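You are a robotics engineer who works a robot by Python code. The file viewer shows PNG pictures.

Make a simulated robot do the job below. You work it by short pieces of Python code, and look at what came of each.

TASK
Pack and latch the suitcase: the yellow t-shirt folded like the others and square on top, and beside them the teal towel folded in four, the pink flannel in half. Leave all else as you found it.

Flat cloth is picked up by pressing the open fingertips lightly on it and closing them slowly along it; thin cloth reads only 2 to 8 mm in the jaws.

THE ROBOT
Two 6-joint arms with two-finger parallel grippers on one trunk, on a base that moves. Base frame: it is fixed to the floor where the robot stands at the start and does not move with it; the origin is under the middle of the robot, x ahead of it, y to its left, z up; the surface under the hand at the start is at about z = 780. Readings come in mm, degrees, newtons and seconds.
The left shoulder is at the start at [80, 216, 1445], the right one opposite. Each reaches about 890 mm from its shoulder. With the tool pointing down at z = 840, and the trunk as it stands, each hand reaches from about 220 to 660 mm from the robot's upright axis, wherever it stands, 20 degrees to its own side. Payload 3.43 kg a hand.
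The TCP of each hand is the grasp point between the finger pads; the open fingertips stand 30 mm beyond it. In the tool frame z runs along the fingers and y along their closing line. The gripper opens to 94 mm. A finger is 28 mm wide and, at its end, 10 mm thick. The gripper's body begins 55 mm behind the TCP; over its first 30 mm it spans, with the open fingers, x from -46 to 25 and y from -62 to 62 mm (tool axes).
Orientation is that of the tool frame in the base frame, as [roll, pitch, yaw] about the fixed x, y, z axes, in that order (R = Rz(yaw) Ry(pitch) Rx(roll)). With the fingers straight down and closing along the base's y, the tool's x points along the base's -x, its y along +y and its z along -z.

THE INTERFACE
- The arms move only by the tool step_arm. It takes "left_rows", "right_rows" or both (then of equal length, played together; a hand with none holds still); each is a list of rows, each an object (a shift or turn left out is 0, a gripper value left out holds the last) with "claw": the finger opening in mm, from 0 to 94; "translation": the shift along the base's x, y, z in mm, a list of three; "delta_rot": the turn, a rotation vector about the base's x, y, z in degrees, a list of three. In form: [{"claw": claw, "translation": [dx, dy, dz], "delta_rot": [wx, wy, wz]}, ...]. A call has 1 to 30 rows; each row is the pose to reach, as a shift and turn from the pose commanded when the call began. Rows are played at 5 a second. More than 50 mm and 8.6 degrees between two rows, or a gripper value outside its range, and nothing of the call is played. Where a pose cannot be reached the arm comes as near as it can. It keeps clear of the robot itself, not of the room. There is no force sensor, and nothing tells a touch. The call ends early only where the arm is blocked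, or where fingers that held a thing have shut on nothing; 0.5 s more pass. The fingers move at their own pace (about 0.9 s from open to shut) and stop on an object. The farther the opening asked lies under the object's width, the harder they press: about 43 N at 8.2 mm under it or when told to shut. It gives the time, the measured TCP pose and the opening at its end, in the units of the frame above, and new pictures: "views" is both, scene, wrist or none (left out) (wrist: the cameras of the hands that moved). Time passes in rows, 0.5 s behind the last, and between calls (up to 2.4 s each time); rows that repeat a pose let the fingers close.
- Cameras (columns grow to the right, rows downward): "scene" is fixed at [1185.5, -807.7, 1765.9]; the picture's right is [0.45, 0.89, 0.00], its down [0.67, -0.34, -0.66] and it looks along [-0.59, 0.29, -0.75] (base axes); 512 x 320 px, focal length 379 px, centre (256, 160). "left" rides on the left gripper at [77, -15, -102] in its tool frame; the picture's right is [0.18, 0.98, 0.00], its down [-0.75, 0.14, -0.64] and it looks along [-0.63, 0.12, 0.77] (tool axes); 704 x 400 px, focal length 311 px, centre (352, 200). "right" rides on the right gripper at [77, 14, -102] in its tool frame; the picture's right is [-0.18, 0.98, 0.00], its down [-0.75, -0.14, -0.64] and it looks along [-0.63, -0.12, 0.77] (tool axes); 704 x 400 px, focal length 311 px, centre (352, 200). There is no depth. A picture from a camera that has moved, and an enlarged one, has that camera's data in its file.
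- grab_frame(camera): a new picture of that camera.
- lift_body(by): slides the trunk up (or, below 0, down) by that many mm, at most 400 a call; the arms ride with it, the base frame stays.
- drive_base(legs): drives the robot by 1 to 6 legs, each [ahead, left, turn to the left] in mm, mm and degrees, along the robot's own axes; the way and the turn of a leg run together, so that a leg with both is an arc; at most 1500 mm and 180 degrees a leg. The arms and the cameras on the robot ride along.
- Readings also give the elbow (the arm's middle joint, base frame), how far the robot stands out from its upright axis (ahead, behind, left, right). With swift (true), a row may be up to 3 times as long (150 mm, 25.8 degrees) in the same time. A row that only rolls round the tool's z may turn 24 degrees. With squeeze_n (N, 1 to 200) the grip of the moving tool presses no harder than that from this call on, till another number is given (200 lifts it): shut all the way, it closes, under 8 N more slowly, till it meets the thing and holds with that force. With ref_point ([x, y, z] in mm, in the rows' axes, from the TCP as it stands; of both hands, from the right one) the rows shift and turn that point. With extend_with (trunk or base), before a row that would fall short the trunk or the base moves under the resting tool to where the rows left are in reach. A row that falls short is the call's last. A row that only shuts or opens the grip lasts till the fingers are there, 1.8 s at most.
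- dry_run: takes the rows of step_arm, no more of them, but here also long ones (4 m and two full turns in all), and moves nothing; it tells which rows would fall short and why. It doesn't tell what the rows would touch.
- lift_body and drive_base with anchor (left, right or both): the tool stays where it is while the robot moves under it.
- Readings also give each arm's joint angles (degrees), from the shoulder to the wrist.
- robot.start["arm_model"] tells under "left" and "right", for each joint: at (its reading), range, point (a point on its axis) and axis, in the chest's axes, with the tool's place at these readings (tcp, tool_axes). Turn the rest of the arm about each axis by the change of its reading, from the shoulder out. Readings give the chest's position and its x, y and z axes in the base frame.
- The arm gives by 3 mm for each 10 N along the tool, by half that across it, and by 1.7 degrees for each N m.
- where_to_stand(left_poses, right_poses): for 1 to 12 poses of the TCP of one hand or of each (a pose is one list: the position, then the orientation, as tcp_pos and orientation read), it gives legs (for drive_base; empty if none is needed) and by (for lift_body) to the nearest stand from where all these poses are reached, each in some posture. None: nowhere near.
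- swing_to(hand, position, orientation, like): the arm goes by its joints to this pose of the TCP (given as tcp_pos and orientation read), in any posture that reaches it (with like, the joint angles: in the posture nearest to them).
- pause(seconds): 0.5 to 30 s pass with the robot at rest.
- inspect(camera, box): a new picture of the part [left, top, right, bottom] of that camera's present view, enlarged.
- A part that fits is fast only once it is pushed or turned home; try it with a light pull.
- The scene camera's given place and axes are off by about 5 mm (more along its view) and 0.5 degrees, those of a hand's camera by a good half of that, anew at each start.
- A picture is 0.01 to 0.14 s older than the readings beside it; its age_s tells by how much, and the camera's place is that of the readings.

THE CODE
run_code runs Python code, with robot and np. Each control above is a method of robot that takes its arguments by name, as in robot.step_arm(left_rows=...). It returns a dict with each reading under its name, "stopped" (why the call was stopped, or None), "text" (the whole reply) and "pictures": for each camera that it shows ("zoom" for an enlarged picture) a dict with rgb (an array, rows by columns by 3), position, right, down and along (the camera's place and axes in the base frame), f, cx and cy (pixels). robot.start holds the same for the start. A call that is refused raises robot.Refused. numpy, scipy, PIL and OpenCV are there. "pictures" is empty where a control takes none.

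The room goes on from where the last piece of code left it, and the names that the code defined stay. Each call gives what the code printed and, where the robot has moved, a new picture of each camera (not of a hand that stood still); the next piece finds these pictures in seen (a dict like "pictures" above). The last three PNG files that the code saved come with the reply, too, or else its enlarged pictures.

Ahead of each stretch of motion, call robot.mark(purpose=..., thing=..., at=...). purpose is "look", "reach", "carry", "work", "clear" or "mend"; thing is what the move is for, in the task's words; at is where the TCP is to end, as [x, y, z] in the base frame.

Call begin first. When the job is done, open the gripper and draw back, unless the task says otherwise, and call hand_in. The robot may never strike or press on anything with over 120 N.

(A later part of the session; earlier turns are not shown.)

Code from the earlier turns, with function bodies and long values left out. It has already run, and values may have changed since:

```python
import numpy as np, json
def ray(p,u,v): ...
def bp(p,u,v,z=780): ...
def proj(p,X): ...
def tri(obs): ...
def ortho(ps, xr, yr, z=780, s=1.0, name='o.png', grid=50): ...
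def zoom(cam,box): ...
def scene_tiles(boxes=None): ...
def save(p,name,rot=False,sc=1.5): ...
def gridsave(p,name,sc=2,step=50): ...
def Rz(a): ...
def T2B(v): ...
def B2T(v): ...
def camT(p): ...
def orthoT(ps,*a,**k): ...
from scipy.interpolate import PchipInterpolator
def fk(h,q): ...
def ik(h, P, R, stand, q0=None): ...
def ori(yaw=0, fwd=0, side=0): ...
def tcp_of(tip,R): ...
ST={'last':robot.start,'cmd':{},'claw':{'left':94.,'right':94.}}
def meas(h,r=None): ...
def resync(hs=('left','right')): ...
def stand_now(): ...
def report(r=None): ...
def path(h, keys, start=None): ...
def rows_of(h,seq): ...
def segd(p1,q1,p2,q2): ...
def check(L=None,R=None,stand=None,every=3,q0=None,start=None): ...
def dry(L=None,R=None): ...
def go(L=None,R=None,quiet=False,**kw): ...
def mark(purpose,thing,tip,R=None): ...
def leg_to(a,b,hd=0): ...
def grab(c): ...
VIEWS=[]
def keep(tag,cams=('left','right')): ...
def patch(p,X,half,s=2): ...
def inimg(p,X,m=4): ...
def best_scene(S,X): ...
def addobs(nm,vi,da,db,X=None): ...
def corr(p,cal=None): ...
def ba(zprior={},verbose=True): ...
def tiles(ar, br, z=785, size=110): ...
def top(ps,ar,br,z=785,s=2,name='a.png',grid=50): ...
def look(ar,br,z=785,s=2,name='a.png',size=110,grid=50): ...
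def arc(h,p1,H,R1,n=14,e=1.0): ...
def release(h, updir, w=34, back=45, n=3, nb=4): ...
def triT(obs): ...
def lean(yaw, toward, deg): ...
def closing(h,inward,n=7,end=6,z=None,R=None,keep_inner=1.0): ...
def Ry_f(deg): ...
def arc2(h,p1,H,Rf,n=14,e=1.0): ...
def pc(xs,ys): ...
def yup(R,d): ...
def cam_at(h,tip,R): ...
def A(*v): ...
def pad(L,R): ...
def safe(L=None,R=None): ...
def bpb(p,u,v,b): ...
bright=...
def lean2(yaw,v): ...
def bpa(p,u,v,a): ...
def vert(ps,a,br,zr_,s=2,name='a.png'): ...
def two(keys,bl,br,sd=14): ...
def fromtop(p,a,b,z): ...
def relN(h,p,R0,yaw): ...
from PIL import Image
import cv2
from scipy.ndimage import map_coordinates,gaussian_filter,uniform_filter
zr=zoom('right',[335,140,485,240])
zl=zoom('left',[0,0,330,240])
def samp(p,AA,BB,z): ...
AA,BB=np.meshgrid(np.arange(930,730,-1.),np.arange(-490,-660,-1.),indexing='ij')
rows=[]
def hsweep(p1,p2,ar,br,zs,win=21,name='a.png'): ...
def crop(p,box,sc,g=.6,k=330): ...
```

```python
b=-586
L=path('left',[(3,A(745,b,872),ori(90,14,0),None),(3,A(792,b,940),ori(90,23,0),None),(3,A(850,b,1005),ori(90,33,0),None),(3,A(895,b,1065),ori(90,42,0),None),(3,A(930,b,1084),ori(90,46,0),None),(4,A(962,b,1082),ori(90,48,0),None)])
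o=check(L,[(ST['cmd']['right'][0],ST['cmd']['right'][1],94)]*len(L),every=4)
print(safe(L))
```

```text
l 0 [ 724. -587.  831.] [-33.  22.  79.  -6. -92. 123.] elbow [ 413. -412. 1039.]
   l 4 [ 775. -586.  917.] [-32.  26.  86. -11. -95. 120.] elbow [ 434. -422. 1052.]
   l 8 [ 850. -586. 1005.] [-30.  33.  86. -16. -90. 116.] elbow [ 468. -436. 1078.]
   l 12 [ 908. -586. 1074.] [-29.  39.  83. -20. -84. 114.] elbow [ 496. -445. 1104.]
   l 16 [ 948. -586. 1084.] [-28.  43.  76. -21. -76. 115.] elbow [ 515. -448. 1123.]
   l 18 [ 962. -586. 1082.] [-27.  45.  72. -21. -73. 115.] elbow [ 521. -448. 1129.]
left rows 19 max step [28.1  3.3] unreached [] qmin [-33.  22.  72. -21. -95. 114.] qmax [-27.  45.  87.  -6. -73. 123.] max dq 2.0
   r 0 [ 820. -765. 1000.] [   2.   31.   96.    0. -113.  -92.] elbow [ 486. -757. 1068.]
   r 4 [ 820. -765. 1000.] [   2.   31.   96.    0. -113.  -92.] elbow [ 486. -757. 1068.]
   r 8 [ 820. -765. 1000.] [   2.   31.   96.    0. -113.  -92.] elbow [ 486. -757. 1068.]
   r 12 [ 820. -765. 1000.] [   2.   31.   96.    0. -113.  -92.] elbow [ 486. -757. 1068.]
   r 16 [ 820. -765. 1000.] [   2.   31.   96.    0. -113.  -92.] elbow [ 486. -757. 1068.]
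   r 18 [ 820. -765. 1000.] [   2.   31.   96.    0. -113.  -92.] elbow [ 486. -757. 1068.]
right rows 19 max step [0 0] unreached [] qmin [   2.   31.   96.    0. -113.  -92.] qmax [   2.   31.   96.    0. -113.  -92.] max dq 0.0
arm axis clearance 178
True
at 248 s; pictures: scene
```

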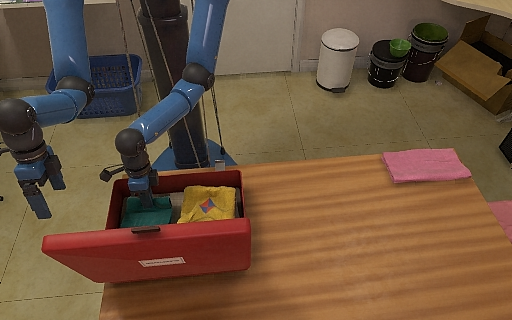

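```python
R=path('right',[(6,A(870,-818,1000),ori(90,14,12),None)])
if safe(L,R):
    mark('mend','teal towel',L[-1][0],L[-1][1]); go(L,R)
    d=keep('towel_up'); bright(d['right'],'r.png'); bright(d['left'],'l.png')
    z=zoom('right',[220,110,460,270]); bright(z,'z.png')
```

```text
t 252.6 stopped None stand [ 190.9 -534.2   -0.2 1360.5] out [780.0, 400.0, 340.0, 410.0]
  left tip [ 961.6 -584.8 1081.7] err [-0.4  1.2 -0.3] rot [-0.1  0.1 -0. ] gap 7.9 q [-27.1, 44.5, 0.0, 72.6, -20.7, -73.5, 115.2]
  right tip [ 869.6 -817.7 1000.3] err [-0.4  0.3  0.3] rot [-0.1 -0.3  0.2] gap 93.6 q [11.9, 39.3, 0.0, 79.4, 15.2, -106.4, -96.4]
at 253 s; pictures: scene, right, left, r.png, l.png, z.png
```

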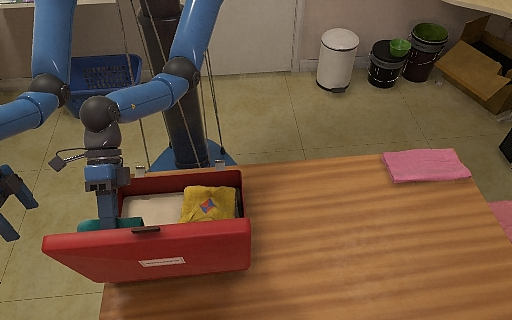

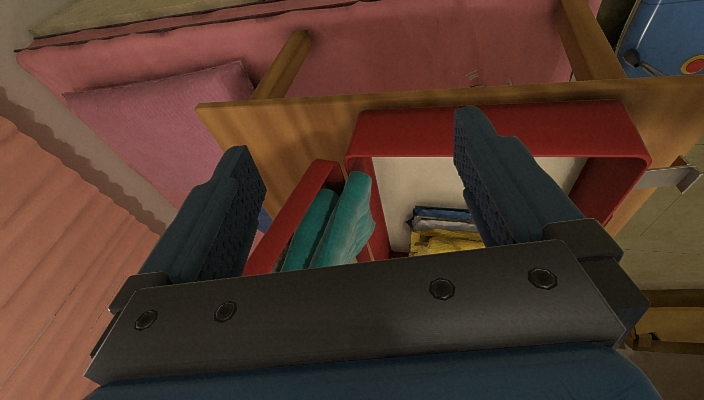

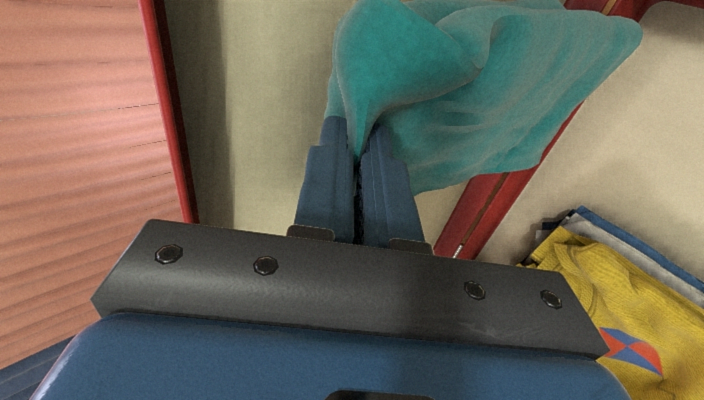

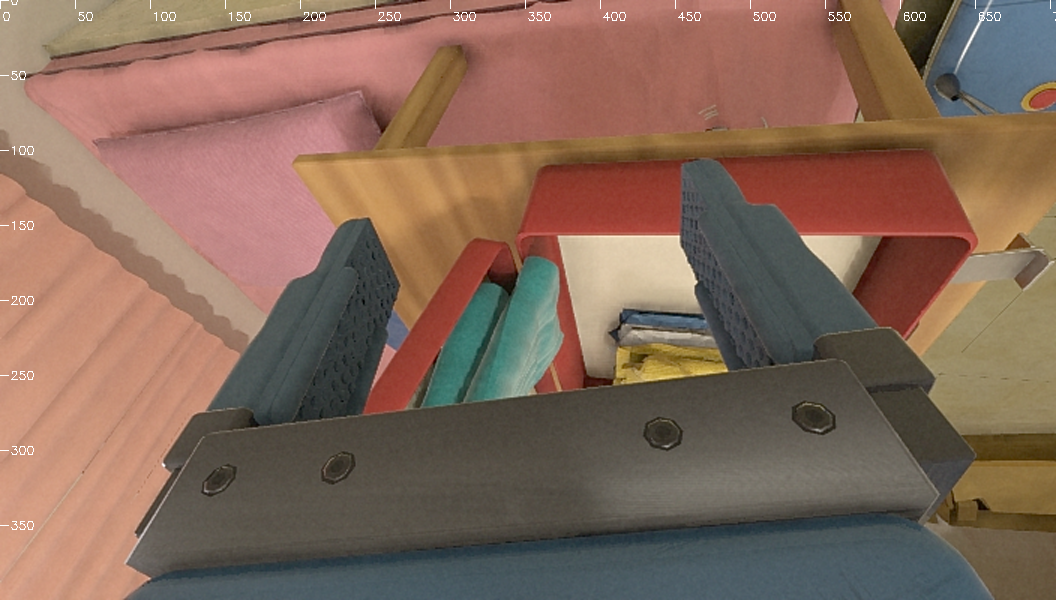

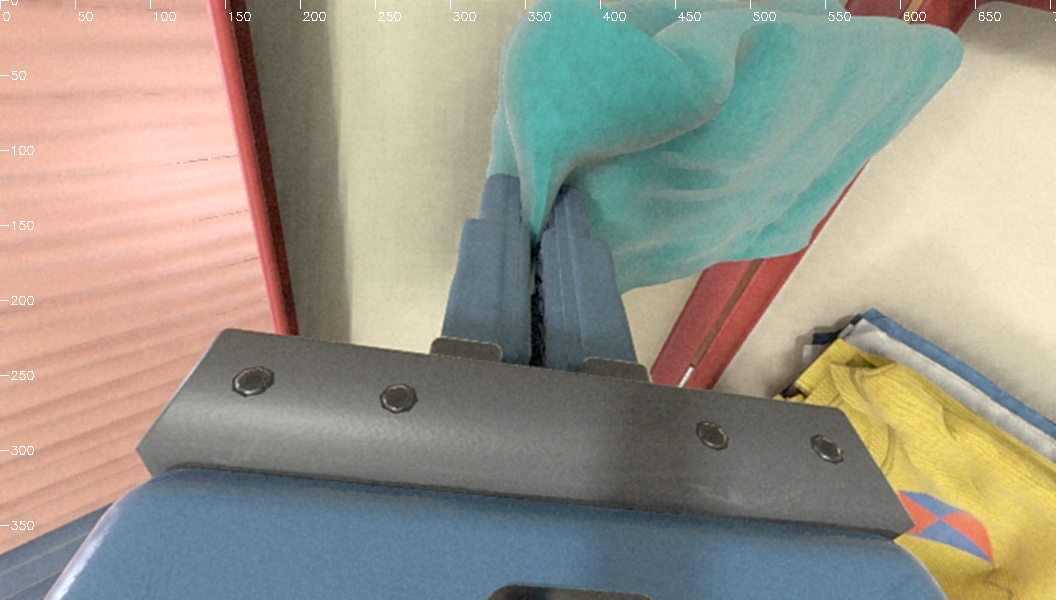

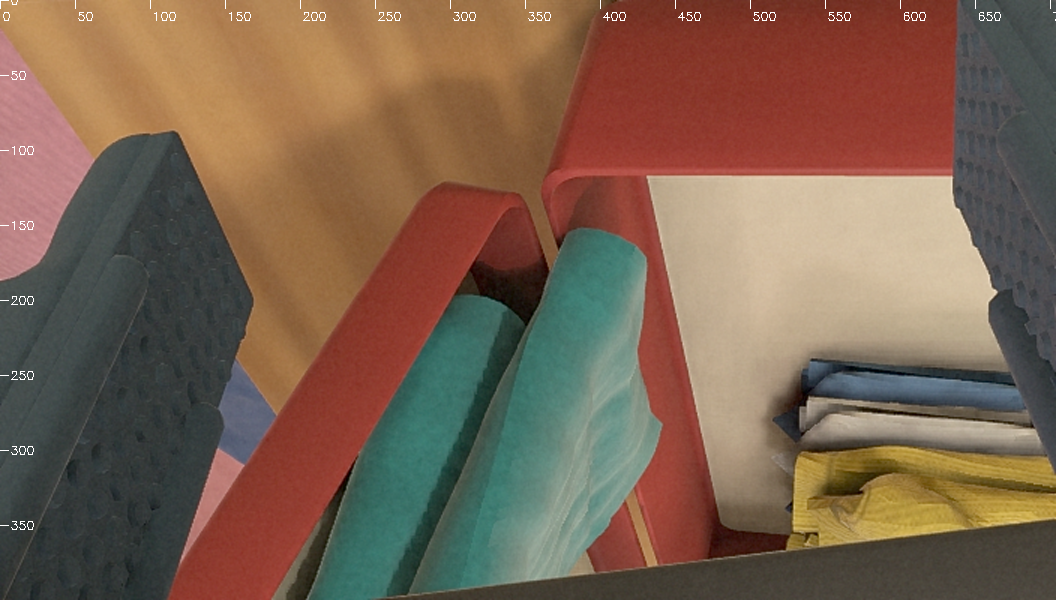

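```python
z['cam']='right'
print(triT([(d['left'],960/1.5,58/1.5),(z,645/1.5,255/1.5)]))
print(triT([(d['left'],808/1.5,245/1.5),(z,660/1.5,425/1.5)]))
zz=zoom('left',[480,0,704,200]); bright(zz,'l.png')
for uv in [(470,295),(520,320),(590,228)]:
    print(uv,[np.round(bpb(z,uv[0]/1.5,uv[1]/1.5,bb)) for bb in(-660,-645)])
# lid geometry: rim of the lid's right side
for uv in [(512,207),(445,183),(520,195),(225,598),(113,598),(355,460)]:
    print('lid',uv,np.round(bpb(z,uv[0]/1.5,uv[1]/1.5,-685)))
```

```text
(array([ 909.20131547, -647.95412037,  870.47499542]), [array([-1.4, -0.8]), array([2.2, 0.1])])
(array([ 920.50360969, -535.05878459,  861.48566621]), [array([-2.4, -1.9]), array([4.6, 0.5])])
(470, 295) [array([ 958., -660.,  898.]), array([ 965., -645.,  886.])]
(520, 320) [array([ 940., -660.,  907.]), array([ 946., -645.,  896.])]
(590, 228) [array([ 926., -660.,  870.]), array([ 931., -645.,  857.])]
lid (512, 207) [ 941. -685.  885.]
lid (445, 183) [ 965. -685.  876.]
lid (520, 195) [ 940. -685.  880.]
lid (225, 598) [ 982. -685. 1012.]
lid (113, 598) [1011. -685. 1015.]
lid (355, 460) [ 962. -685.  972.]
at 253 s; pictures: l.png
```

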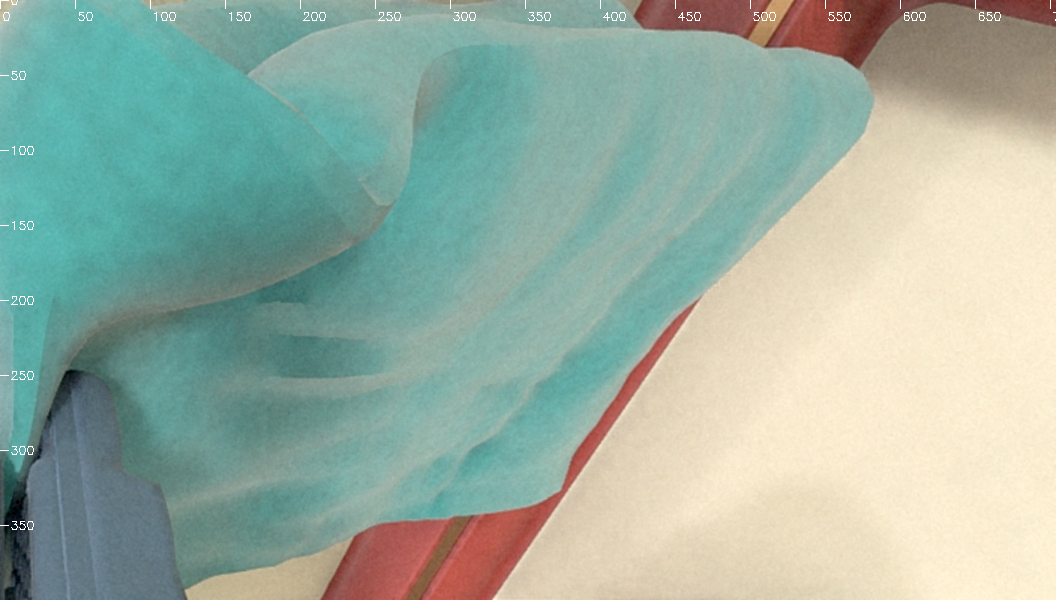

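```python
p=VIEWS[83]
for nm,uv in [('upper back',(1058,160)),('upper back corner',(1012,195)),('upper mid',(1140,120)),('upper front',(1228,175)),('lower back',(1242,95)),('lower front',(1420,100))]:
    u=290+(uv[0]-900)/5;v=160+uv[1]/5
    print(nm,[np.round(bpb(p,u,v,bb)) for bb in(-660,-640)])
print(triT([(VIEWS[82],300+625/3,440/3),(VIEWS[83],290+(1422-900)/5,160+245/5)]))
for zz_ in (800,815):
    print(zz_,[np.round(bp(camT(corr(VIEWS[82])),300+u/3,v/3,zz_)) for u,v in[(625,440),(700,300),(790,170),(815,30)]])
```

```text
upper back [array([ 920., -660.,  870.]), array([ 931., -640.,  852.])]
upper back corner [array([ 929., -660.,  881.]), array([ 940., -640.,  863.])]
upper mid [array([ 903., -660.,  857.]), array([ 912., -640.,  838.])]
upper front [array([ 879., -660.,  874.]), array([ 886., -640.,  856.])]
lower back [array([ 880., -660.,  849.]), array([ 888., -640.,  829.])]
lower front [array([ 839., -660.,  852.]), array([ 843., -640.,  832.])]
(array([ 854.26516789, -533.9197818 ,  789.46489495]), [array([-2.3, -1.1]), array([ 1.6, -0.2])])
800 [array([ 850., -538.,  800.]), array([ 852., -586.,  800.]), array([ 849., -624.,  800.]), array([ 861., -654.,  800.])]
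815 [array([ 847., -544.,  815.]), array([ 849., -589.,  815.]), array([ 846., -626.,  815.]), array([ 858., -655.,  815.])]
at 253 s; pictures: none, as the robot has not moved
```

```python
am=robot.start['arm_model']['left']
print({k:(v if k in('tcp',) else None) for k,v in am.items()} if isinstance(am,dict) else type(am))
try: print([(j['range']) for j in am['joints']])
except Exception as e: print(am)
q0=ST['last']['left_joint angles']
for st in [(191,-534,0,1360),(191,-534,0,1260),(191,-534,0,1200),(191,-640,0,1360),(191,-640,0,1300),(191,-640,0,1250),(191,-740,0,1360),(191,-740,0,1300)]:
    s=''
    for p,t in [((595,-586,1060),40),((595,-586,1060),55),((680,-586,960),30),((890,-586,815),15),((890,-586,815),8),((890,-586,815),0)]:
        Rr=ori(90,t,0);q,e,pts=ik('left',tcp_of(A(*p),Rr),Rr,st,q0);s+=' | e%.0f el%.0f w%.0f'%(e,q[3],q[5])
    print(st,s)
```

```text
{'at': None, 'range': None, 'point': None, 'axis': None, 'slides': None, 'tcp': [527.5, 64.9, -436.7], 'tool_axes': None}
{'at': [-18.62, 21.33, 0.0, 92.06, -0.01, -113.41, 18.62], 'range': [[-107.0, 107.0], [-66.0, 124.0], [0.0, 0.0], [2.0, 147.0], [-164.0, 164.0], [-115.0, 115.0], [-172.0, 172.0]], 'point': [[79.6, 215.7, 102.1], [79.6, 215.7, 0.2], [117.2, 203.1, -101.1], [237.4, 162.6, -323.9], [339.7, 128.1, -317.5], [527.5, 64.9, -231.7], [527.5, 64.9, -301.7]], 'axis': [[-0.0002, 0.0001, 1.0], [-0.3193, -0.9477, 0.0], [0.0, 0.0, 0.0], [-0.3193, -0.9477, 0.0], [-0.8697, 0.293, -0.3973], [-0.3192, -0.9477, -0.0002], [0.0, -0.0002, 1.0]], 'slides': [False, False, False, False, False, False, False], 'tcp': [527.5, 64.9, -436.7], 'tool_axes': [[-1.0, -0.0001, 0.0], [-0.0001, 1.0, 0.0002], [0.0, 0.0002, -1.0]]}
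(191, -534, 0, 1360)  | e0 el133 w-114 | e0 el133 w-98 | e0 el112 w-101 | e10 el12 w-54 | e25 el12 w-58 | e44 el12 w-63
(191, -534, 0, 1260)  | e38 el139 w-115 | e0 el140 w-112 | e5 el120 w-115 | e0 el45 w-81 | e0 el27 w-79 | e16 el13 w-76
(191, -534, 0, 1200)  | e60 el140 w-115 | e11 el141 w-115 | e32 el124 w-115 | e0 el54 w-91 | e0 el41 w-91 | e5 el12 w-83
(191, -640, 0, 1360)  | e2 el147 w-112 | e1 el147 w-92 | e0 el124 w-100 | e0 el41 w-69 | e0 el12 w-62 | e20 el12 w-66
(191, -640, 0, 1300)  | e32 el147 w-115 | e27 el147 w-104 | e0 el129 w-111 | e0 el56 w-81 | e0 el44 w-83 | e2 el12 w-75
(191, -640, 0, 1250)  | e57 el147 w-115 | e40 el147 w-115 | e15 el133 w-115 | e0 el64 w-90 | e0 el53 w-92 | e0 el35 w-91
(191, -740, 0, 1360)  | e43 el147 w-110 | e43 el147 w-72 | e0 el130 w-99 | e0 el51 w-73 | e0 el38 w-74 | e8 el12 w-68
(191, -740, 0, 1300)  | e70 el147 w-115 | e77 el147 w-94 | e0 el136 w-111 | e0 el63 w-84 | e0 el53 w-87 | e0 el35 w-87
at 253 s; pictures: none, as the robot has not moved
```

```python
b=-586
def yawpath(h,keys):
    # keys: (rows, tip, yaw, fwd, side, claw); first key is the start (rows=0)
    ts=np.cumsum([k[0] for k in keys]);X=np.array([list(k[1])+list(k[2:6]) for k in keys],float)
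    t=np.arange(1,ts[-1]+1);Y=PchipInterpolator(ts,X)(t);Yl=np.stack([np.interp(t,ts,X[:,j]) for j in range(7)],1)
    return [(Y[i,:3],ori(*Yl[i,3:6]),Yl[i,6]) for i in range(len(t))]
c=ST['claw']['left']
L=yawpath('left',[(0,ST['cmd']['left'][0],90,48,0,c),(3,A(915,b,1108),76,44,0,c),(8,A(800,b,1130),12,41,0,c),(8,A(680,b,1145),-52,48,0,c),(5,A(596,b,1150),-90,55,0,c),(1,A(590,b,1150),-90,56,0,c)])
Rh=[(ST['cmd']['right'][0],ST['cmd']['right'][1],94)]*len(L)
o=check(L,Rh,every=6); print(safe(L))
qe=o['left'][-1][0]
D=path('left',[(2,A(600,b,1018),ori(-90,53,0),None),(2,A(650,b,990),ori(-90,45,0),None),(3,A(710,b,960),ori(-90,35,0),None),(3,A(770,b,915),ori(-90,23,0),None),(3,A(820,b,865),ori(-90,13,0),None),(3,A(858,b,830),ori(-90,7,0),None),(3,A(878,b,813),ori(-90,5,0),None)],start=(A(590,b,1040),ori(-90,56,0),c))
_=check(D,stand=(191,-534,0,1250),q0={'left':qe},start={'left':(A(590,b,1040),ori(-90,56,0))},every=3)
```

```text
l 0 [ 946. -586. 1092.] [-28.  44.  77. -20. -78. 110.] elbow [ 517. -449. 1125.]
   l 6 [ 857. -586. 1121.] [-32.  38.  97. -21. -96.  66.] elbow [ 485. -452. 1097.]
   l 12 [ 771. -586. 1134.] [ -38.   31.  114.  -26. -107.   18.] elbow [ 443. -454. 1069.]
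   l 18 [ 680. -586. 1145.] [ -49.   22.  129.  -37. -111.  -30.] elbow [ 385. -449. 1040.]
   l 24 [ 590. -586. 1150.] [ -65.   13.  140.  -53. -110.  -64.] elbow [ 321. -425. 1016.]
left rows 25 max step [20.  8.] unreached [] qmin [ -65.   13.   77.  -53. -111.  -65.] qmax [-28.  44. 140. -20. -78. 110.] max dq 8.0
   r 0 [ 870. -818. 1000.] [  12.   39.   79.   15. -106.  -96.] elbow [ 523. -804. 1105.]
   r 6 [ 870. -818. 1000.] [  12.   39.   79.   15. -106.  -96.] elbow [ 523. -804. 1105.]
   r 12 [ 870. -818. 1000.] [  12.   39.   79.   15. -106.  -96.] elbow [ 523. -804. 1105.]
   r 18 [ 870. -818. 1000.] [  12.   39.   79.   15. -106.  -96.] elbow [ 523. -804. 1105.]
   r 24 [ 870. -818. 1000.] [  12.   39.   79.   15. -106.  -96.] elbow [ 523. -804. 1105.]
right rows 25 max step [0 0] unreached [] qmin [  12.   39.   79.   15. -106.  -96.] qmax [  12.   39.   79.   15. -106.  -96.] max dq 0.0
arm axis clearance 230
DRY: left hand would fall short: row 22, 23, 24, 25 (row 22: the arm would meet the robot's body; short by 5.0 mm and 2.0 degrees; no clear posture reaches the last pose from here; it does with the base -100.0 mm ahead and 0.0 to the left; it does with the tool turned by [-19.0, -16.0, -18.0] degrees about the base axes; with extend_with the robot looks for a place from which the rows are in reach)
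False
   l 0 [ 593. -586. 1030.] [ -64.   12.  139.  -51. -110.  -63.] elbow [ 321. -421.  904.]
   l 3 [ 650. -586.  990.] [ -51.   16.  130.  -36. -110.  -63.] elbow [ 355. -424.  912.]
   l 6 [ 710. -586.  960.] [ -41.   23.  118.  -24. -111.  -63.] elbow [ 402. -434.  931.]
   l 9 [ 770. -586.  915.] [ -33.   31.   98.  -13. -109.  -63.] elbow [ 453. -438.  959.]
   l 12 [ 820. -586.  865.] [ -28.   40.   75.   -6. -103.  -64.] elbow [ 500. -442.  995.]
   l 15 [ 858. -586.  830.] [-26.  50.  50.  -3. -94. -65.] elbow [ 542. -448. 1044.]
   l 18 [ 878. -586.  813.] [-25.  59.  30.  -2. -84. -65.] elbow [ 570. -455. 1093.]
left rows 19 max step [32.4  4. ] unreached [] qmin [ -64.   12.   30.  -51. -111.  -65.] qmax [-25.  59. 139.  -2. -84. -62.] max dq 9.0
at 253 s; pictures: scene
```

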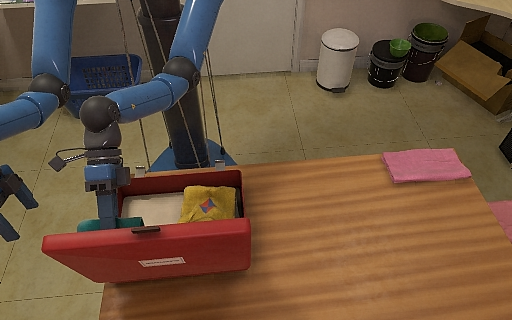

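```python
for (zt,tt) in [(1085,46),(1080,44),(1075,43)]:
    L=yawpath('left',[(0,ST['cmd']['left'][0],90,48,0,c),(3,A(915,b,1102),76,44,0,c),(8,A(800,b,1110),12,38,0,c),(8,A(680,b,1102),-52,41,0,c),(5,A(603,b,zt),-90,tt,0,c),(2,A(592,b,1045),-90,41,0,c)])
    o=check(L,every=0); ok=safe(L); print(zt,tt,ok)
    if ok: break
qe=o['left'][-1][0]
D=path('left',[(2,A(605,b,1015),ori(-90,38,0),None),(2,A(650,b,990),ori(-90,33,0),None),(3,A(710,b,962),ori(-90,26,0),None),(3,A(770,b,935),ori(-90,18,0),None),(3,A(820,b,920),ori(-90,11,0),None),(2,A(850,b,915),ori(-90,7,0),None)],start=L[-1])
_=check(D,q0={'left':qe},start={'left':L[-1]},every=3)
```

```text
left rows 26 max step [23.9  8. ] unreached [] qmin [ -58.    7.   76.  -41. -112.  -58.] qmax [-28.  44. 135. -20. -78. 110.] max dq 8.0
DRY: left hand would fall short: row 24, 25, 26 (row 24: the arm would meet the robot's body; short by 9.0 mm and 5.0 degrees; the last pose is in reach with the trunk moved by 100.0 mm; with extend_with the robot looks for a place from which the rows are in reach)
1085 46 False
left rows 26 max step [20.7  8. ] unreached [] qmin [ -58.    7.   76.  -39. -113.  -58.] qmax [-28.  44. 134. -20. -78. 110.] max dq 8.0
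DRY: left hand would fall short: row 24, 25, 26 (row 24: the arm would meet the robot's body; short by 4.0 mm and 2.0 degrees; the last pose is in reach with the trunk moved by 100.0 mm; with extend_with the robot looks for a place from which the rows are in reach)
1080 44 False
left rows 26 max step [18.5  8. ] unreached [] qmin [ -58.    7.   76.  -38. -113.  -58.] qmax [-28.  44. 134. -20. -78. 110.] max dq 8.0
DRY: left hand would fall short: row 25, 26 (row 25: the arm would meet the robot's body; short by 14.0 mm and 1.0 degrees; the last pose is in reach with the trunk moved by 100.0 mm; with extend_with the robot looks for a place from which the rows are in reach)
1075 43 False
   l 0 [ 596. -586. 1029.] [ -57.    6.  131.  -34. -109.  -53.] elbow [ 313. -382. 1004.]
   l 3 [ 650. -586.  990.] [ -47.   10.  120.  -24. -105.  -55.] elbow [ 340. -392. 1010.]
   l 6 [ 710. -586.  962.] [ -38.   18.  106.  -16. -103.  -58.] elbow [ 385. -409. 1026.]
   l 9 [ 770. -586.  935.] [ -32.   27.   88.  -10. -100.  -61.] elbow [ 441. -425. 1056.]
   l 12 [ 820. -586.  920.] [-28.  38.  67.  -5. -96. -63.] elbow [ 496. -438. 1100.]
   l 14 [ 850. -586.  915.] [-26.  47.  50.  -3. -91. -64.] elbow [ 534. -446. 1143.]
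left rows 15 max step [28.6  2.7] unreached [] qmin [ -57.    6.   50.  -34. -109.  -64.] qmax [-26.  47. 131.  -3. -91. -52.] max dq 9.0
at 253 s; pictures: scene
```

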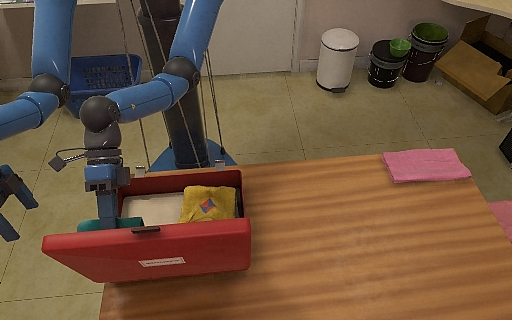

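```python
for dz,tt in [(40,36),(60,34),(80,30),(100,27),(120,24)]:
    p0=ST['cmd']['left'][0]
    L=yawpath('left',[(0,p0,90,48,0,c),(3,A(915,b,1082),76,42,0,c),(8,A(800,b,1120-dz*.8),12,tt+1,0,c),(8,A(680,b,1100-dz),-52,tt+2,0,c),(5,A(603,b,1080-dz),-90,tt+2,0,c),(2,A(592,b,1045-dz),-90,tt,0,c),(2,A(605,b,1015-dz),-90,tt-2,0,c)])
    o=check(L,every=0); ok=safe(L); print(dz,tt,ok)
```

```text
left rows 28 max step [19.7  8. ] unreached [] qmin [ -55.    4.   76.  -33. -112.  -55.] qmax [-28.  43. 131. -19. -77. 110.] max dq 8.0
40 36 True
left rows 28 max step [19.7  8. ] unreached [] qmin [ -54.    3.   76.  -30. -111.  -53.] qmax [-28.  43. 129. -19. -77. 110.] max dq 8.0
60 34 True
left rows 28 max step [19.7  8.1] unreached [] qmin [ -53.    4.   76.  -27. -111.  -52.] qmax [-28.  43. 126. -17. -77. 110.] max dq 8.0
80 30 True
left rows 28 max step [19.8  8.2] unreached [] qmin [ -51.    3.   76.  -24. -110.  -51.] qmax [-28.  43. 124. -15. -77. 110.] max dq 8.0
100 27 True
left rows 28 max step [19.8  8.3] unreached [] qmin [ -50.    4.   76.  -21. -110.  -51.] qmax [-28.  43. 121. -13. -77. 110.] max dq 8.0
120 24 True
at 253 s; pictures: scene
```

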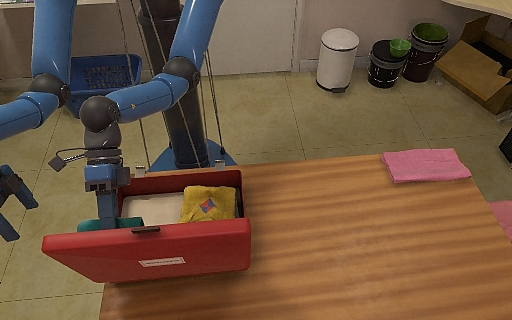

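```python
mark('mend','teal towel',A(592,b,1050),ori(-90,36,0))
r=robot.lift_body(by=50);ST['last']=r;resync();report()
p0=ST['cmd']['left'][0]
L=yawpath('left',[(0,p0,90,48,0,c),(3,A(915,b,1132),76,43,0,c),(8,A(800,b,1128),12,37,0,c),(8,A(680,b,1110),-52,38,0,c),(5,A(603,b,1088),-90,38,0,c),(2,A(592,b,1055),-90,36,0,c)])
check(L,every=0)
if safe(L):
    go(L)
    d=keep('towel_front'); bright(d['left'],'l.png'); bright(d['right'],'r.png')
    z=zoom('scene',[90,110,230,230]); bright(z,'s.png')
```

```text
t 254.1 stopped None stand [ 191.4 -534.3   -0.2 1409.7] out [780.0, 400.0, 340.0, 410.0]
  left tip [ 962.  -585.2 1130.5] err [0. 0. 0.] rot [0. 0. 0.] gap 7.9 q [-27.1, 44.5, 0.0, 72.6, -20.7, -73.5, 115.2]
  right tip [ 870.3 -818.  1049.7] err [0. 0. 0.] rot [0. 0. 0.] gap 93.6 q [11.9, 39.4, 0.0, 79.3, 15.2, -106.4, -96.4]
left rows 26 max step [19.7  8. ] unreached [] qmin [ -56.    5.   76.  -33. -112.  -55.] qmax [-28.  43. 131. -19. -77. 110.] max dq 8.0
DRY: left hand would fall short: row 24 (row 24: the arm would meet the robot's body; short by 7.0 mm and 198.0 degrees; another posture of the arm reaches the last pose; with extend_with the robot looks for a place from which the rows are in reach)
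at 254 s; pictures: scene, right, left
```

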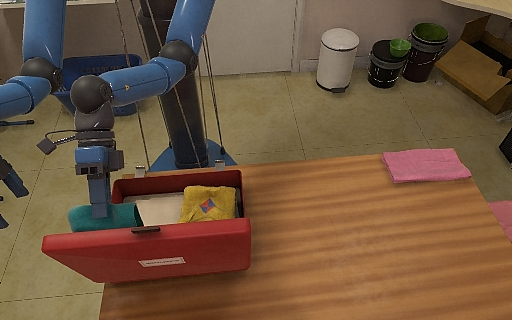

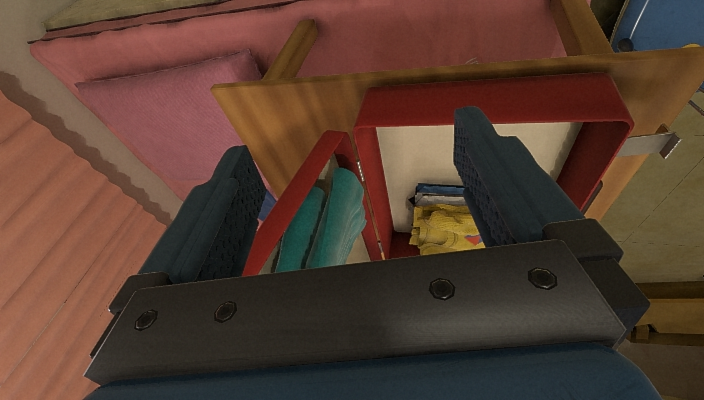

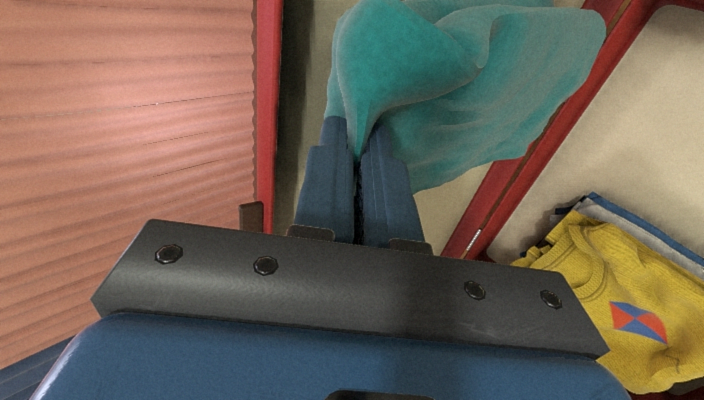

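```python
L=yawpath('left',[(0,p0,90,48,0,c),(3,A(915,b,1132),76,43,0,c),(8,A(800,b,1126),12,36,0,c),(8,A(685,b,1104),-52,36,0,c),(5,A(614,b,1083),-90,35.5,0,c),(2,A(598,b,1055),-90,34,0,c)])
check(L,every=0)
if safe(L):
    go(L)
    d=keep('towel_front'); bright(d['left'],'l.png'); bright(d['right'],'r.png')
    z=zoom('scene',[90,110,230,230]); bright(z,'s.png')
```

```text
left rows 26 max step [17.6  8. ] unreached [] qmin [ -54.    6.   76.  -30. -112.  -56.] qmax [-28.  43. 129. -19. -77. 110.] max dq 8.0
DRY: left hand would fall short: row 24, 25, 26 (row 24: joint 6 at its end (1 is at the shoulder); short by 6.0 mm and 134.0 degrees; another posture of the arm reaches the last pose; with extend_with the robot looks for a place from which the rows are in reach)
at 255 s; pictures: scene
```

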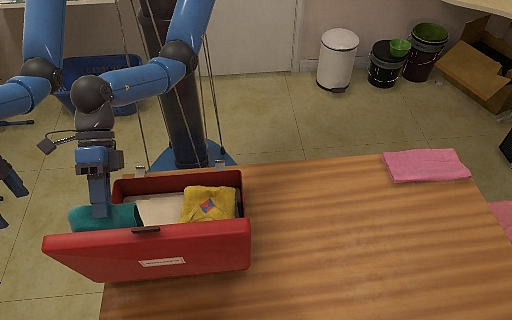

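```python
L=yawpath('left',[(0,p0,90,48,0,c),(3,A(915,b,1132),76,43,0,c),(8,A(800,b,1128),12,37,0,c),(8,A(680,b,1108),-52,37,0,c),(5,A(605,b,1085),-86,37,0,c),(2,A(594,b,1055),-88,35,0,c)])
check(L,every=0)
if safe(L):
    go(L)
    d=keep('towel_front'); bright(d['left'],'l.png'); bright(d['right'],'r.png')
    z=zoom('scene',[90,110,230,230]); bright(z,'s.png')
```

```text
left rows 26 max step [17.7  8. ] unreached [] qmin [ -55.    6.   76.  -32. -112.  -51.] qmax [-28.  43. 130. -19. -77. 110.] max dq 8.0
t 260.9 stopped None stand [ 190.6 -534.2   -0.2 1409.7] out [740.0, 400.0, 340.0, 410.0]
  left tip [ 593.7 -585.8 1056. ] err [-0.3  0.2  1. ] rot [0.  0.3 0.2] gap 7.6 q [-54.6, 6.0, 0.0, 128.5, -29.8, -110.0, -49.6]
  right tip [ 869.8 -818.  1050.5] err [-0.5  0.   0.8] rot [0. 0. 0.] gap 93.6 q [11.9, 39.4, 0.0, 79.4, 15.2, -106.5, -96.4]
at 262 s; pictures: scene, left, l.png, r.png, s.png
```

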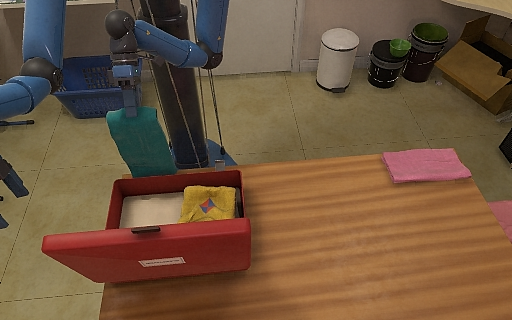

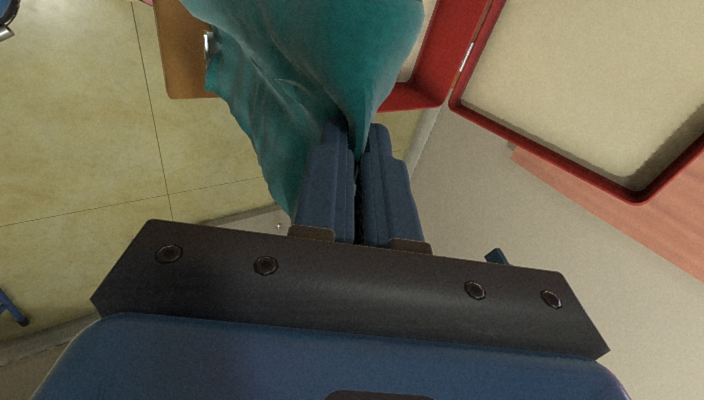

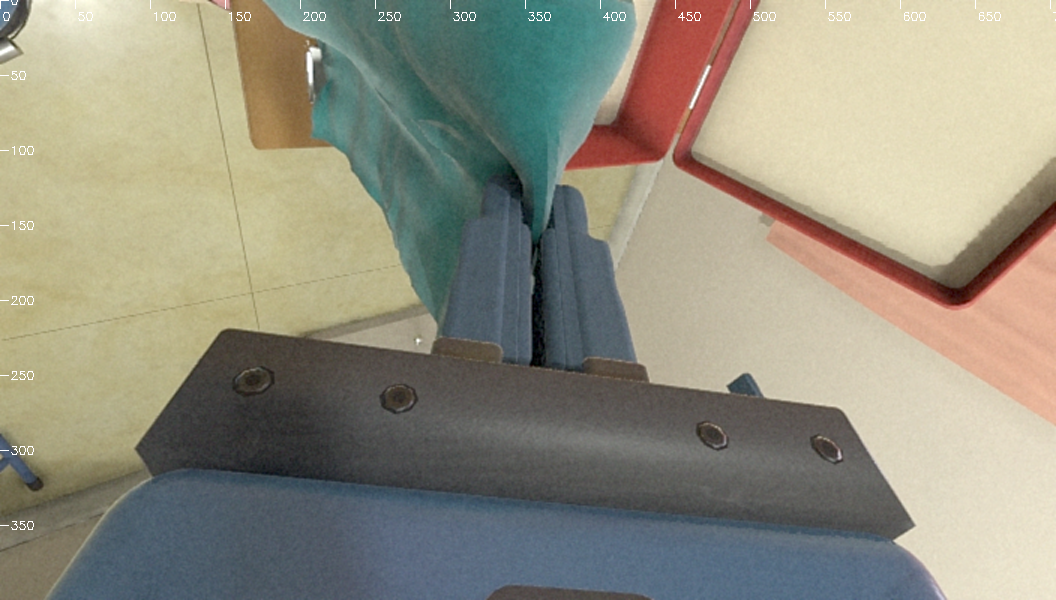

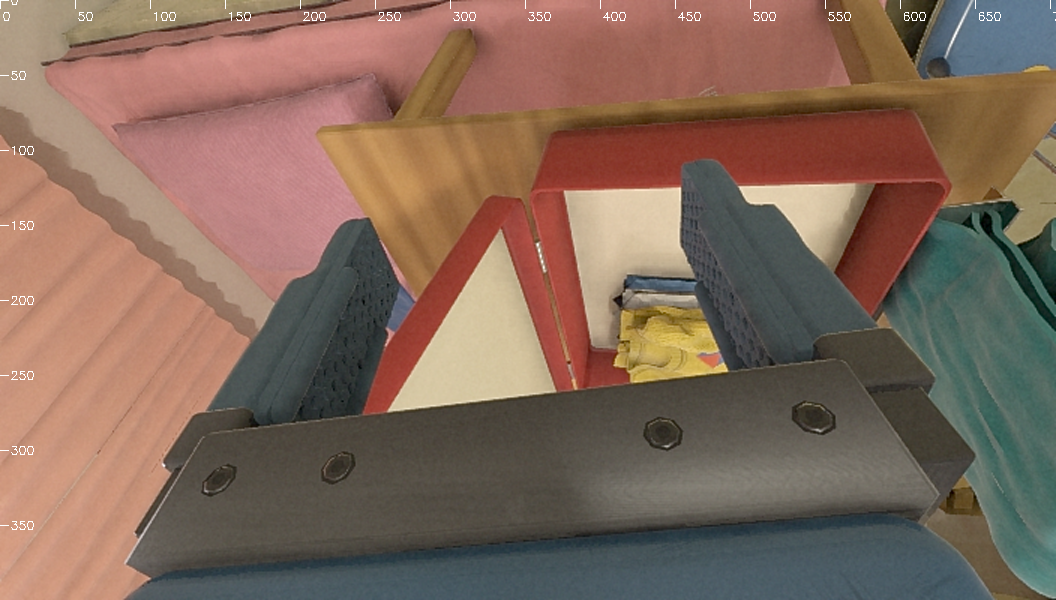

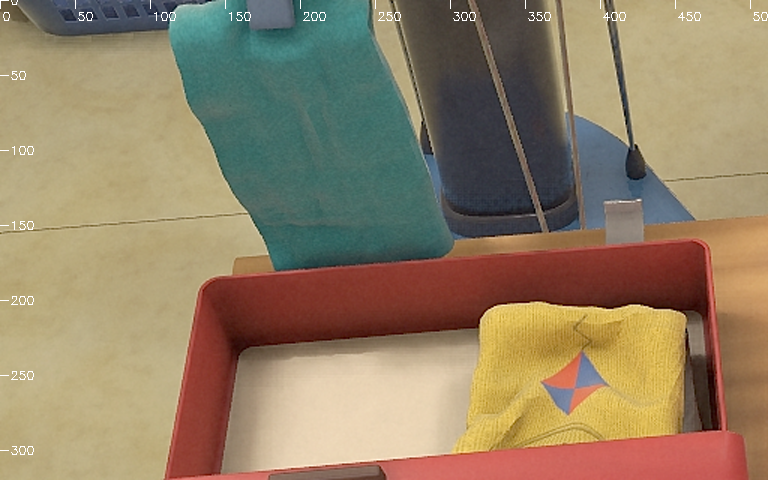

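```python
z=zoom('right',[570,100,704,230]); z['cam']='right'; bright(z,'r.png',g=.6,k=340,sc=2)
zs=zoom('scene',[125,150,195,195]); bright(zs,'s.png',g=.6,k=330,sc=1.5)
zs['cam']='scene'
print([np.round(bpa(zs,u,v,645)) for u,v in[(120,290),(400,260)]], zs['rgb'].shape)
```

```text
[array([ 645., -621.,  796.]), array([ 645., -498.,  800.])] (320, 512, 3)
at 262 s; pictures: r.png, s.png
```

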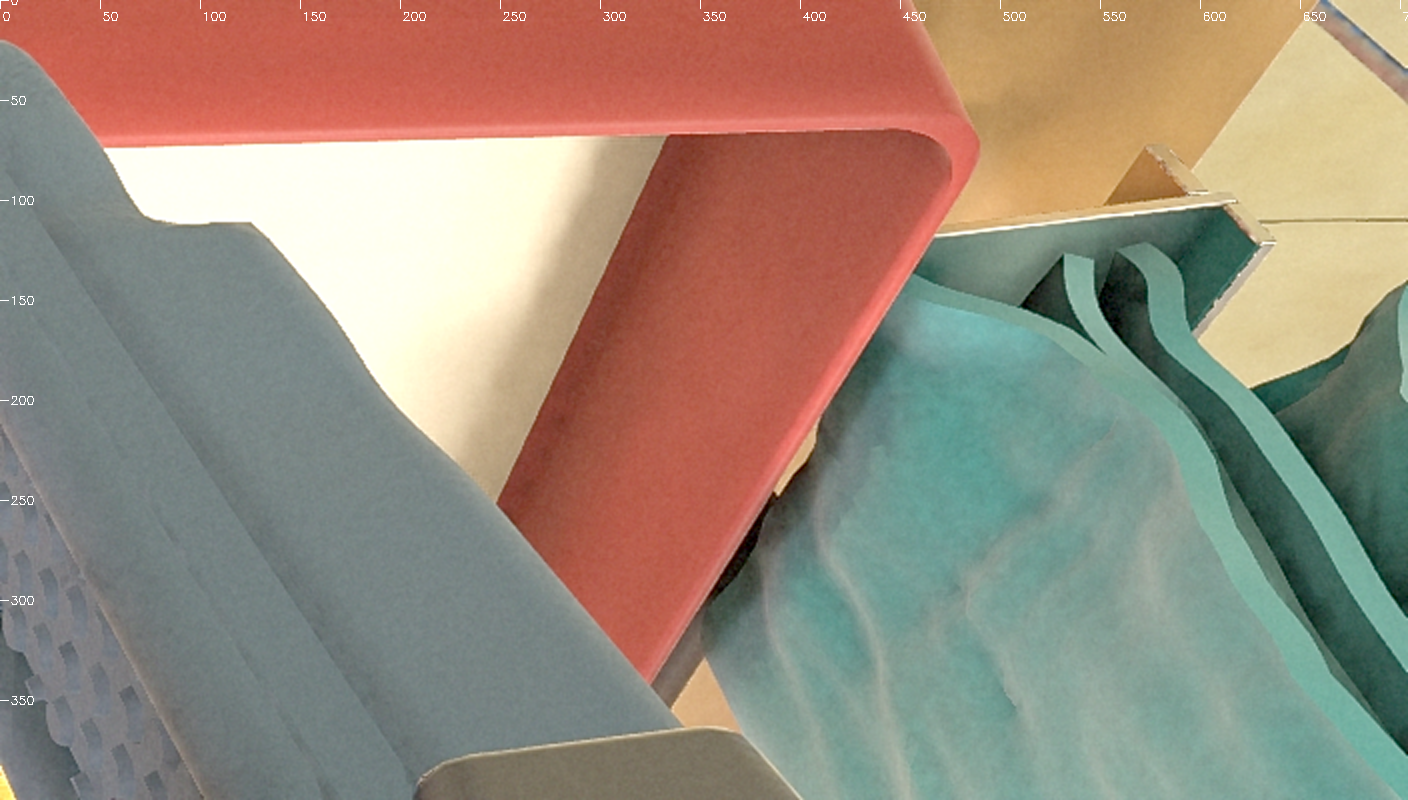

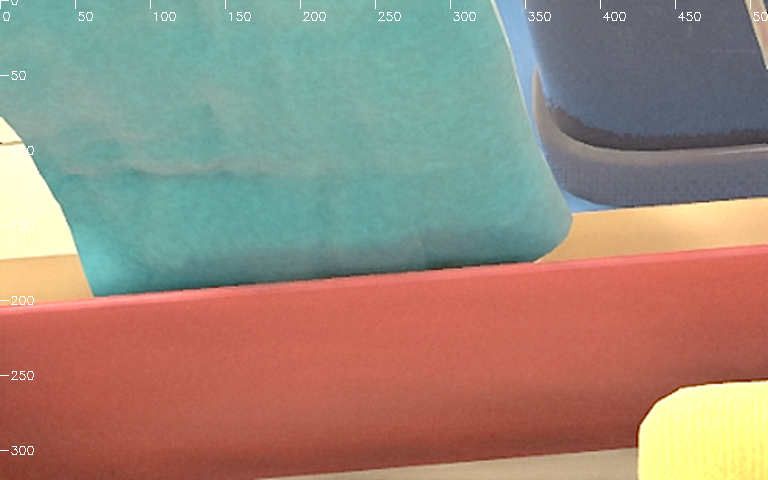

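```python
D=path('left',[(2,A(622,b,1022),ori(-90,32,0),None),(2,A(664,b,990),ori(-90,28,0),None),(3,A(718,b,957),ori(-90,23,0),None),(3,A(770,b,918),ori(-90,18,0),None),(3,A(805,b,885),ori(-90,14,0),None)])
check(D,every=4)
if safe(D):
    mark('carry','teal towel',A(878,b,813),ori(-90,5,0)); go(D)
    d=keep('towel_mid'); bright(d['left'],'l.png'); bright(d['right'],'r.png')
    z=zoom('scene',[90,130,230,240]); bright(z,'s.png')
```

```text
l 0 [ 606. -586. 1038.] [ -52.    6.  125.  -27. -107.  -50.] elbow [ 316. -377. 1053.]
   l 4 [ 683. -586.  978.] [-41.  12. 107. -17. -99. -55.] elbow [ 357. -393. 1064.]
   l 8 [ 754. -586.  931.] [-33.  22.  86. -11. -92. -58.] elbow [ 414. -413. 1088.]
   l 12 [ 805. -586.  885.] [-29.  33.  62.  -7. -82. -61.] elbow [ 469. -430. 1125.]
left rows 13 max step [27.  2.] unreached [] qmin [ -52.    6.   62.  -27. -107.  -61.] qmax [-29.  33. 125.  -7. -82. -50.] max dq 6.0
t 265.0 stopped None stand [ 190.2 -534.    -0.2 1409.7] out [740.0, 400.0, 340.0, 410.0]
  left tip [ 805.  -585.6  886.6] err [0.  0.4 1.6] rot [ 0.2 -0.2 -0.1] gap 7.6 q [-29.1, 32.7, 0.0, 62.1, -7.1, -82.5, -60.6]
  right tip [ 869.5 -817.8 1050.8] err [-0.8  0.2  1.1] rot [0. 0. 0.] gap 93.6 q [11.9, 39.4, 0.0, 79.4, 15.2, -106.5, -96.4]
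at 265 s; pictures: scene, left, l.png, r.png, s.png
```

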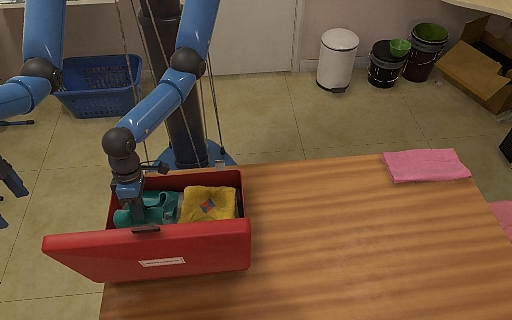

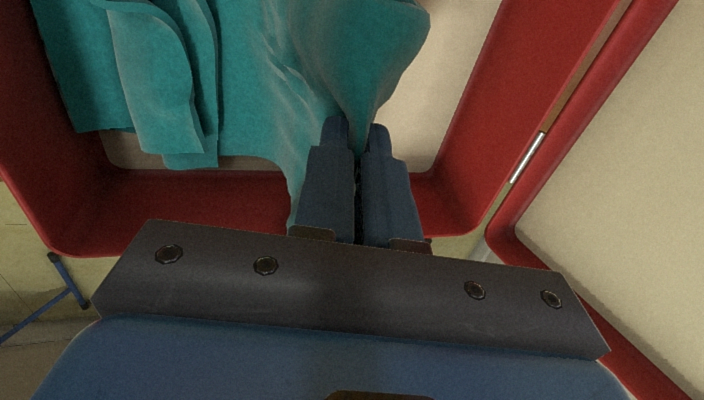

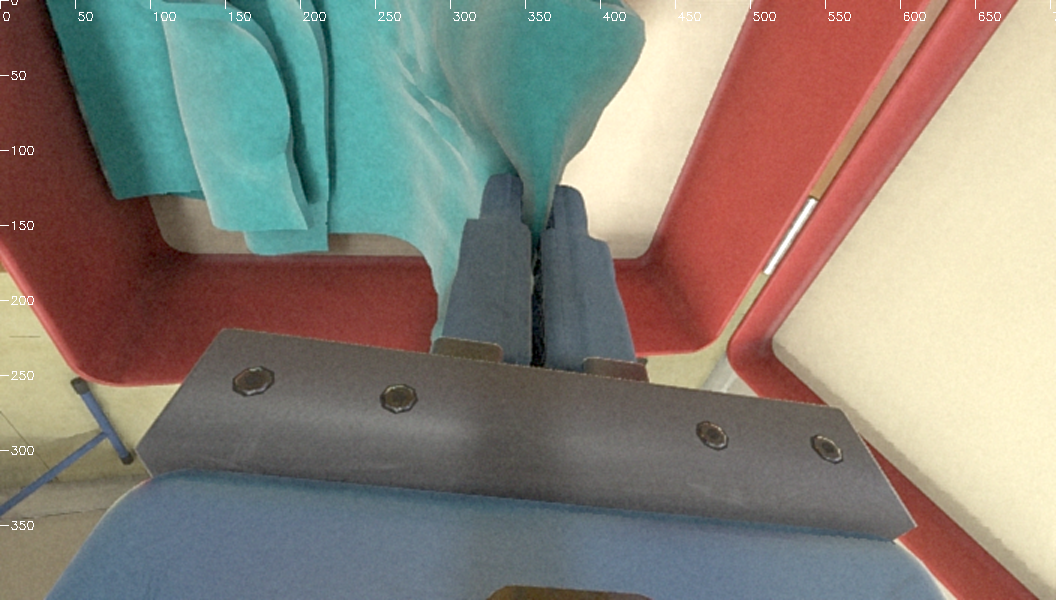

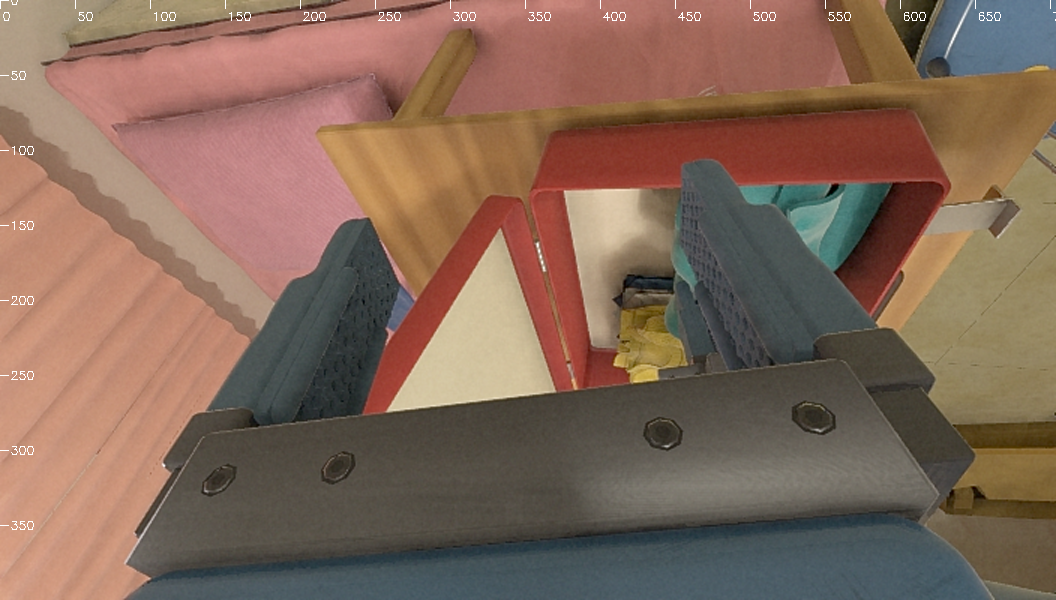

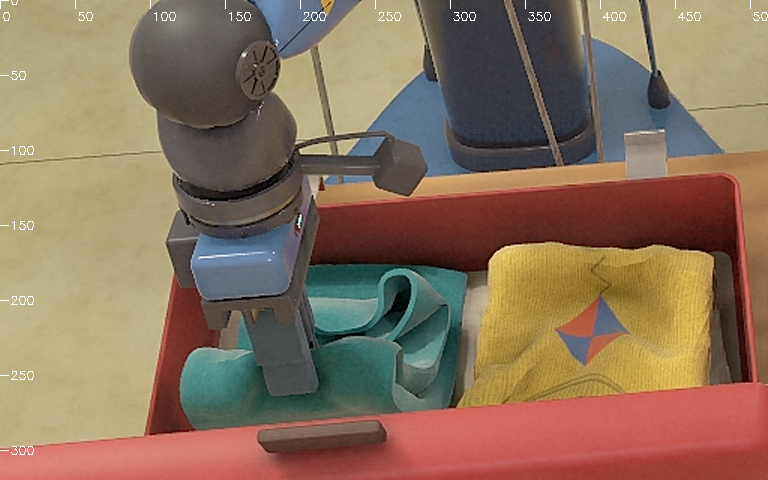

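```python
top([d['left']],(620,900),(-720,-480),z=815,s=3,name='a.png',grid=20)
zs=zoom('scene',[120,180,190,230]); zs['cam']='scene'; bright(zs,'s.png',sc=2)
zr=zoom('right',[490,110,620,200]); zr['cam']='right'; bright(zr,'r.png',sc=1.5)
for nm,uv in [('bottom end corner',(117,198)),('U1',(214,228)),('flap1 corner',(307,230)),('U2',(245,245)),('flap2 corner',(327,250))]:
    print(nm,np.round(bpb(d['left'],uv[0]/1.5,uv[1]/1.5,-650)))
```

```text
bottom end corner [ 636. -650.  770.]
U1 [ 683. -650.  794.]
flap1 corner [ 724. -650.  793.]
U2 [ 699. -650.  808.]
flap2 corner [ 735. -650.  811.]
at 265 s; pictures: a.png, s.png, r.png
```

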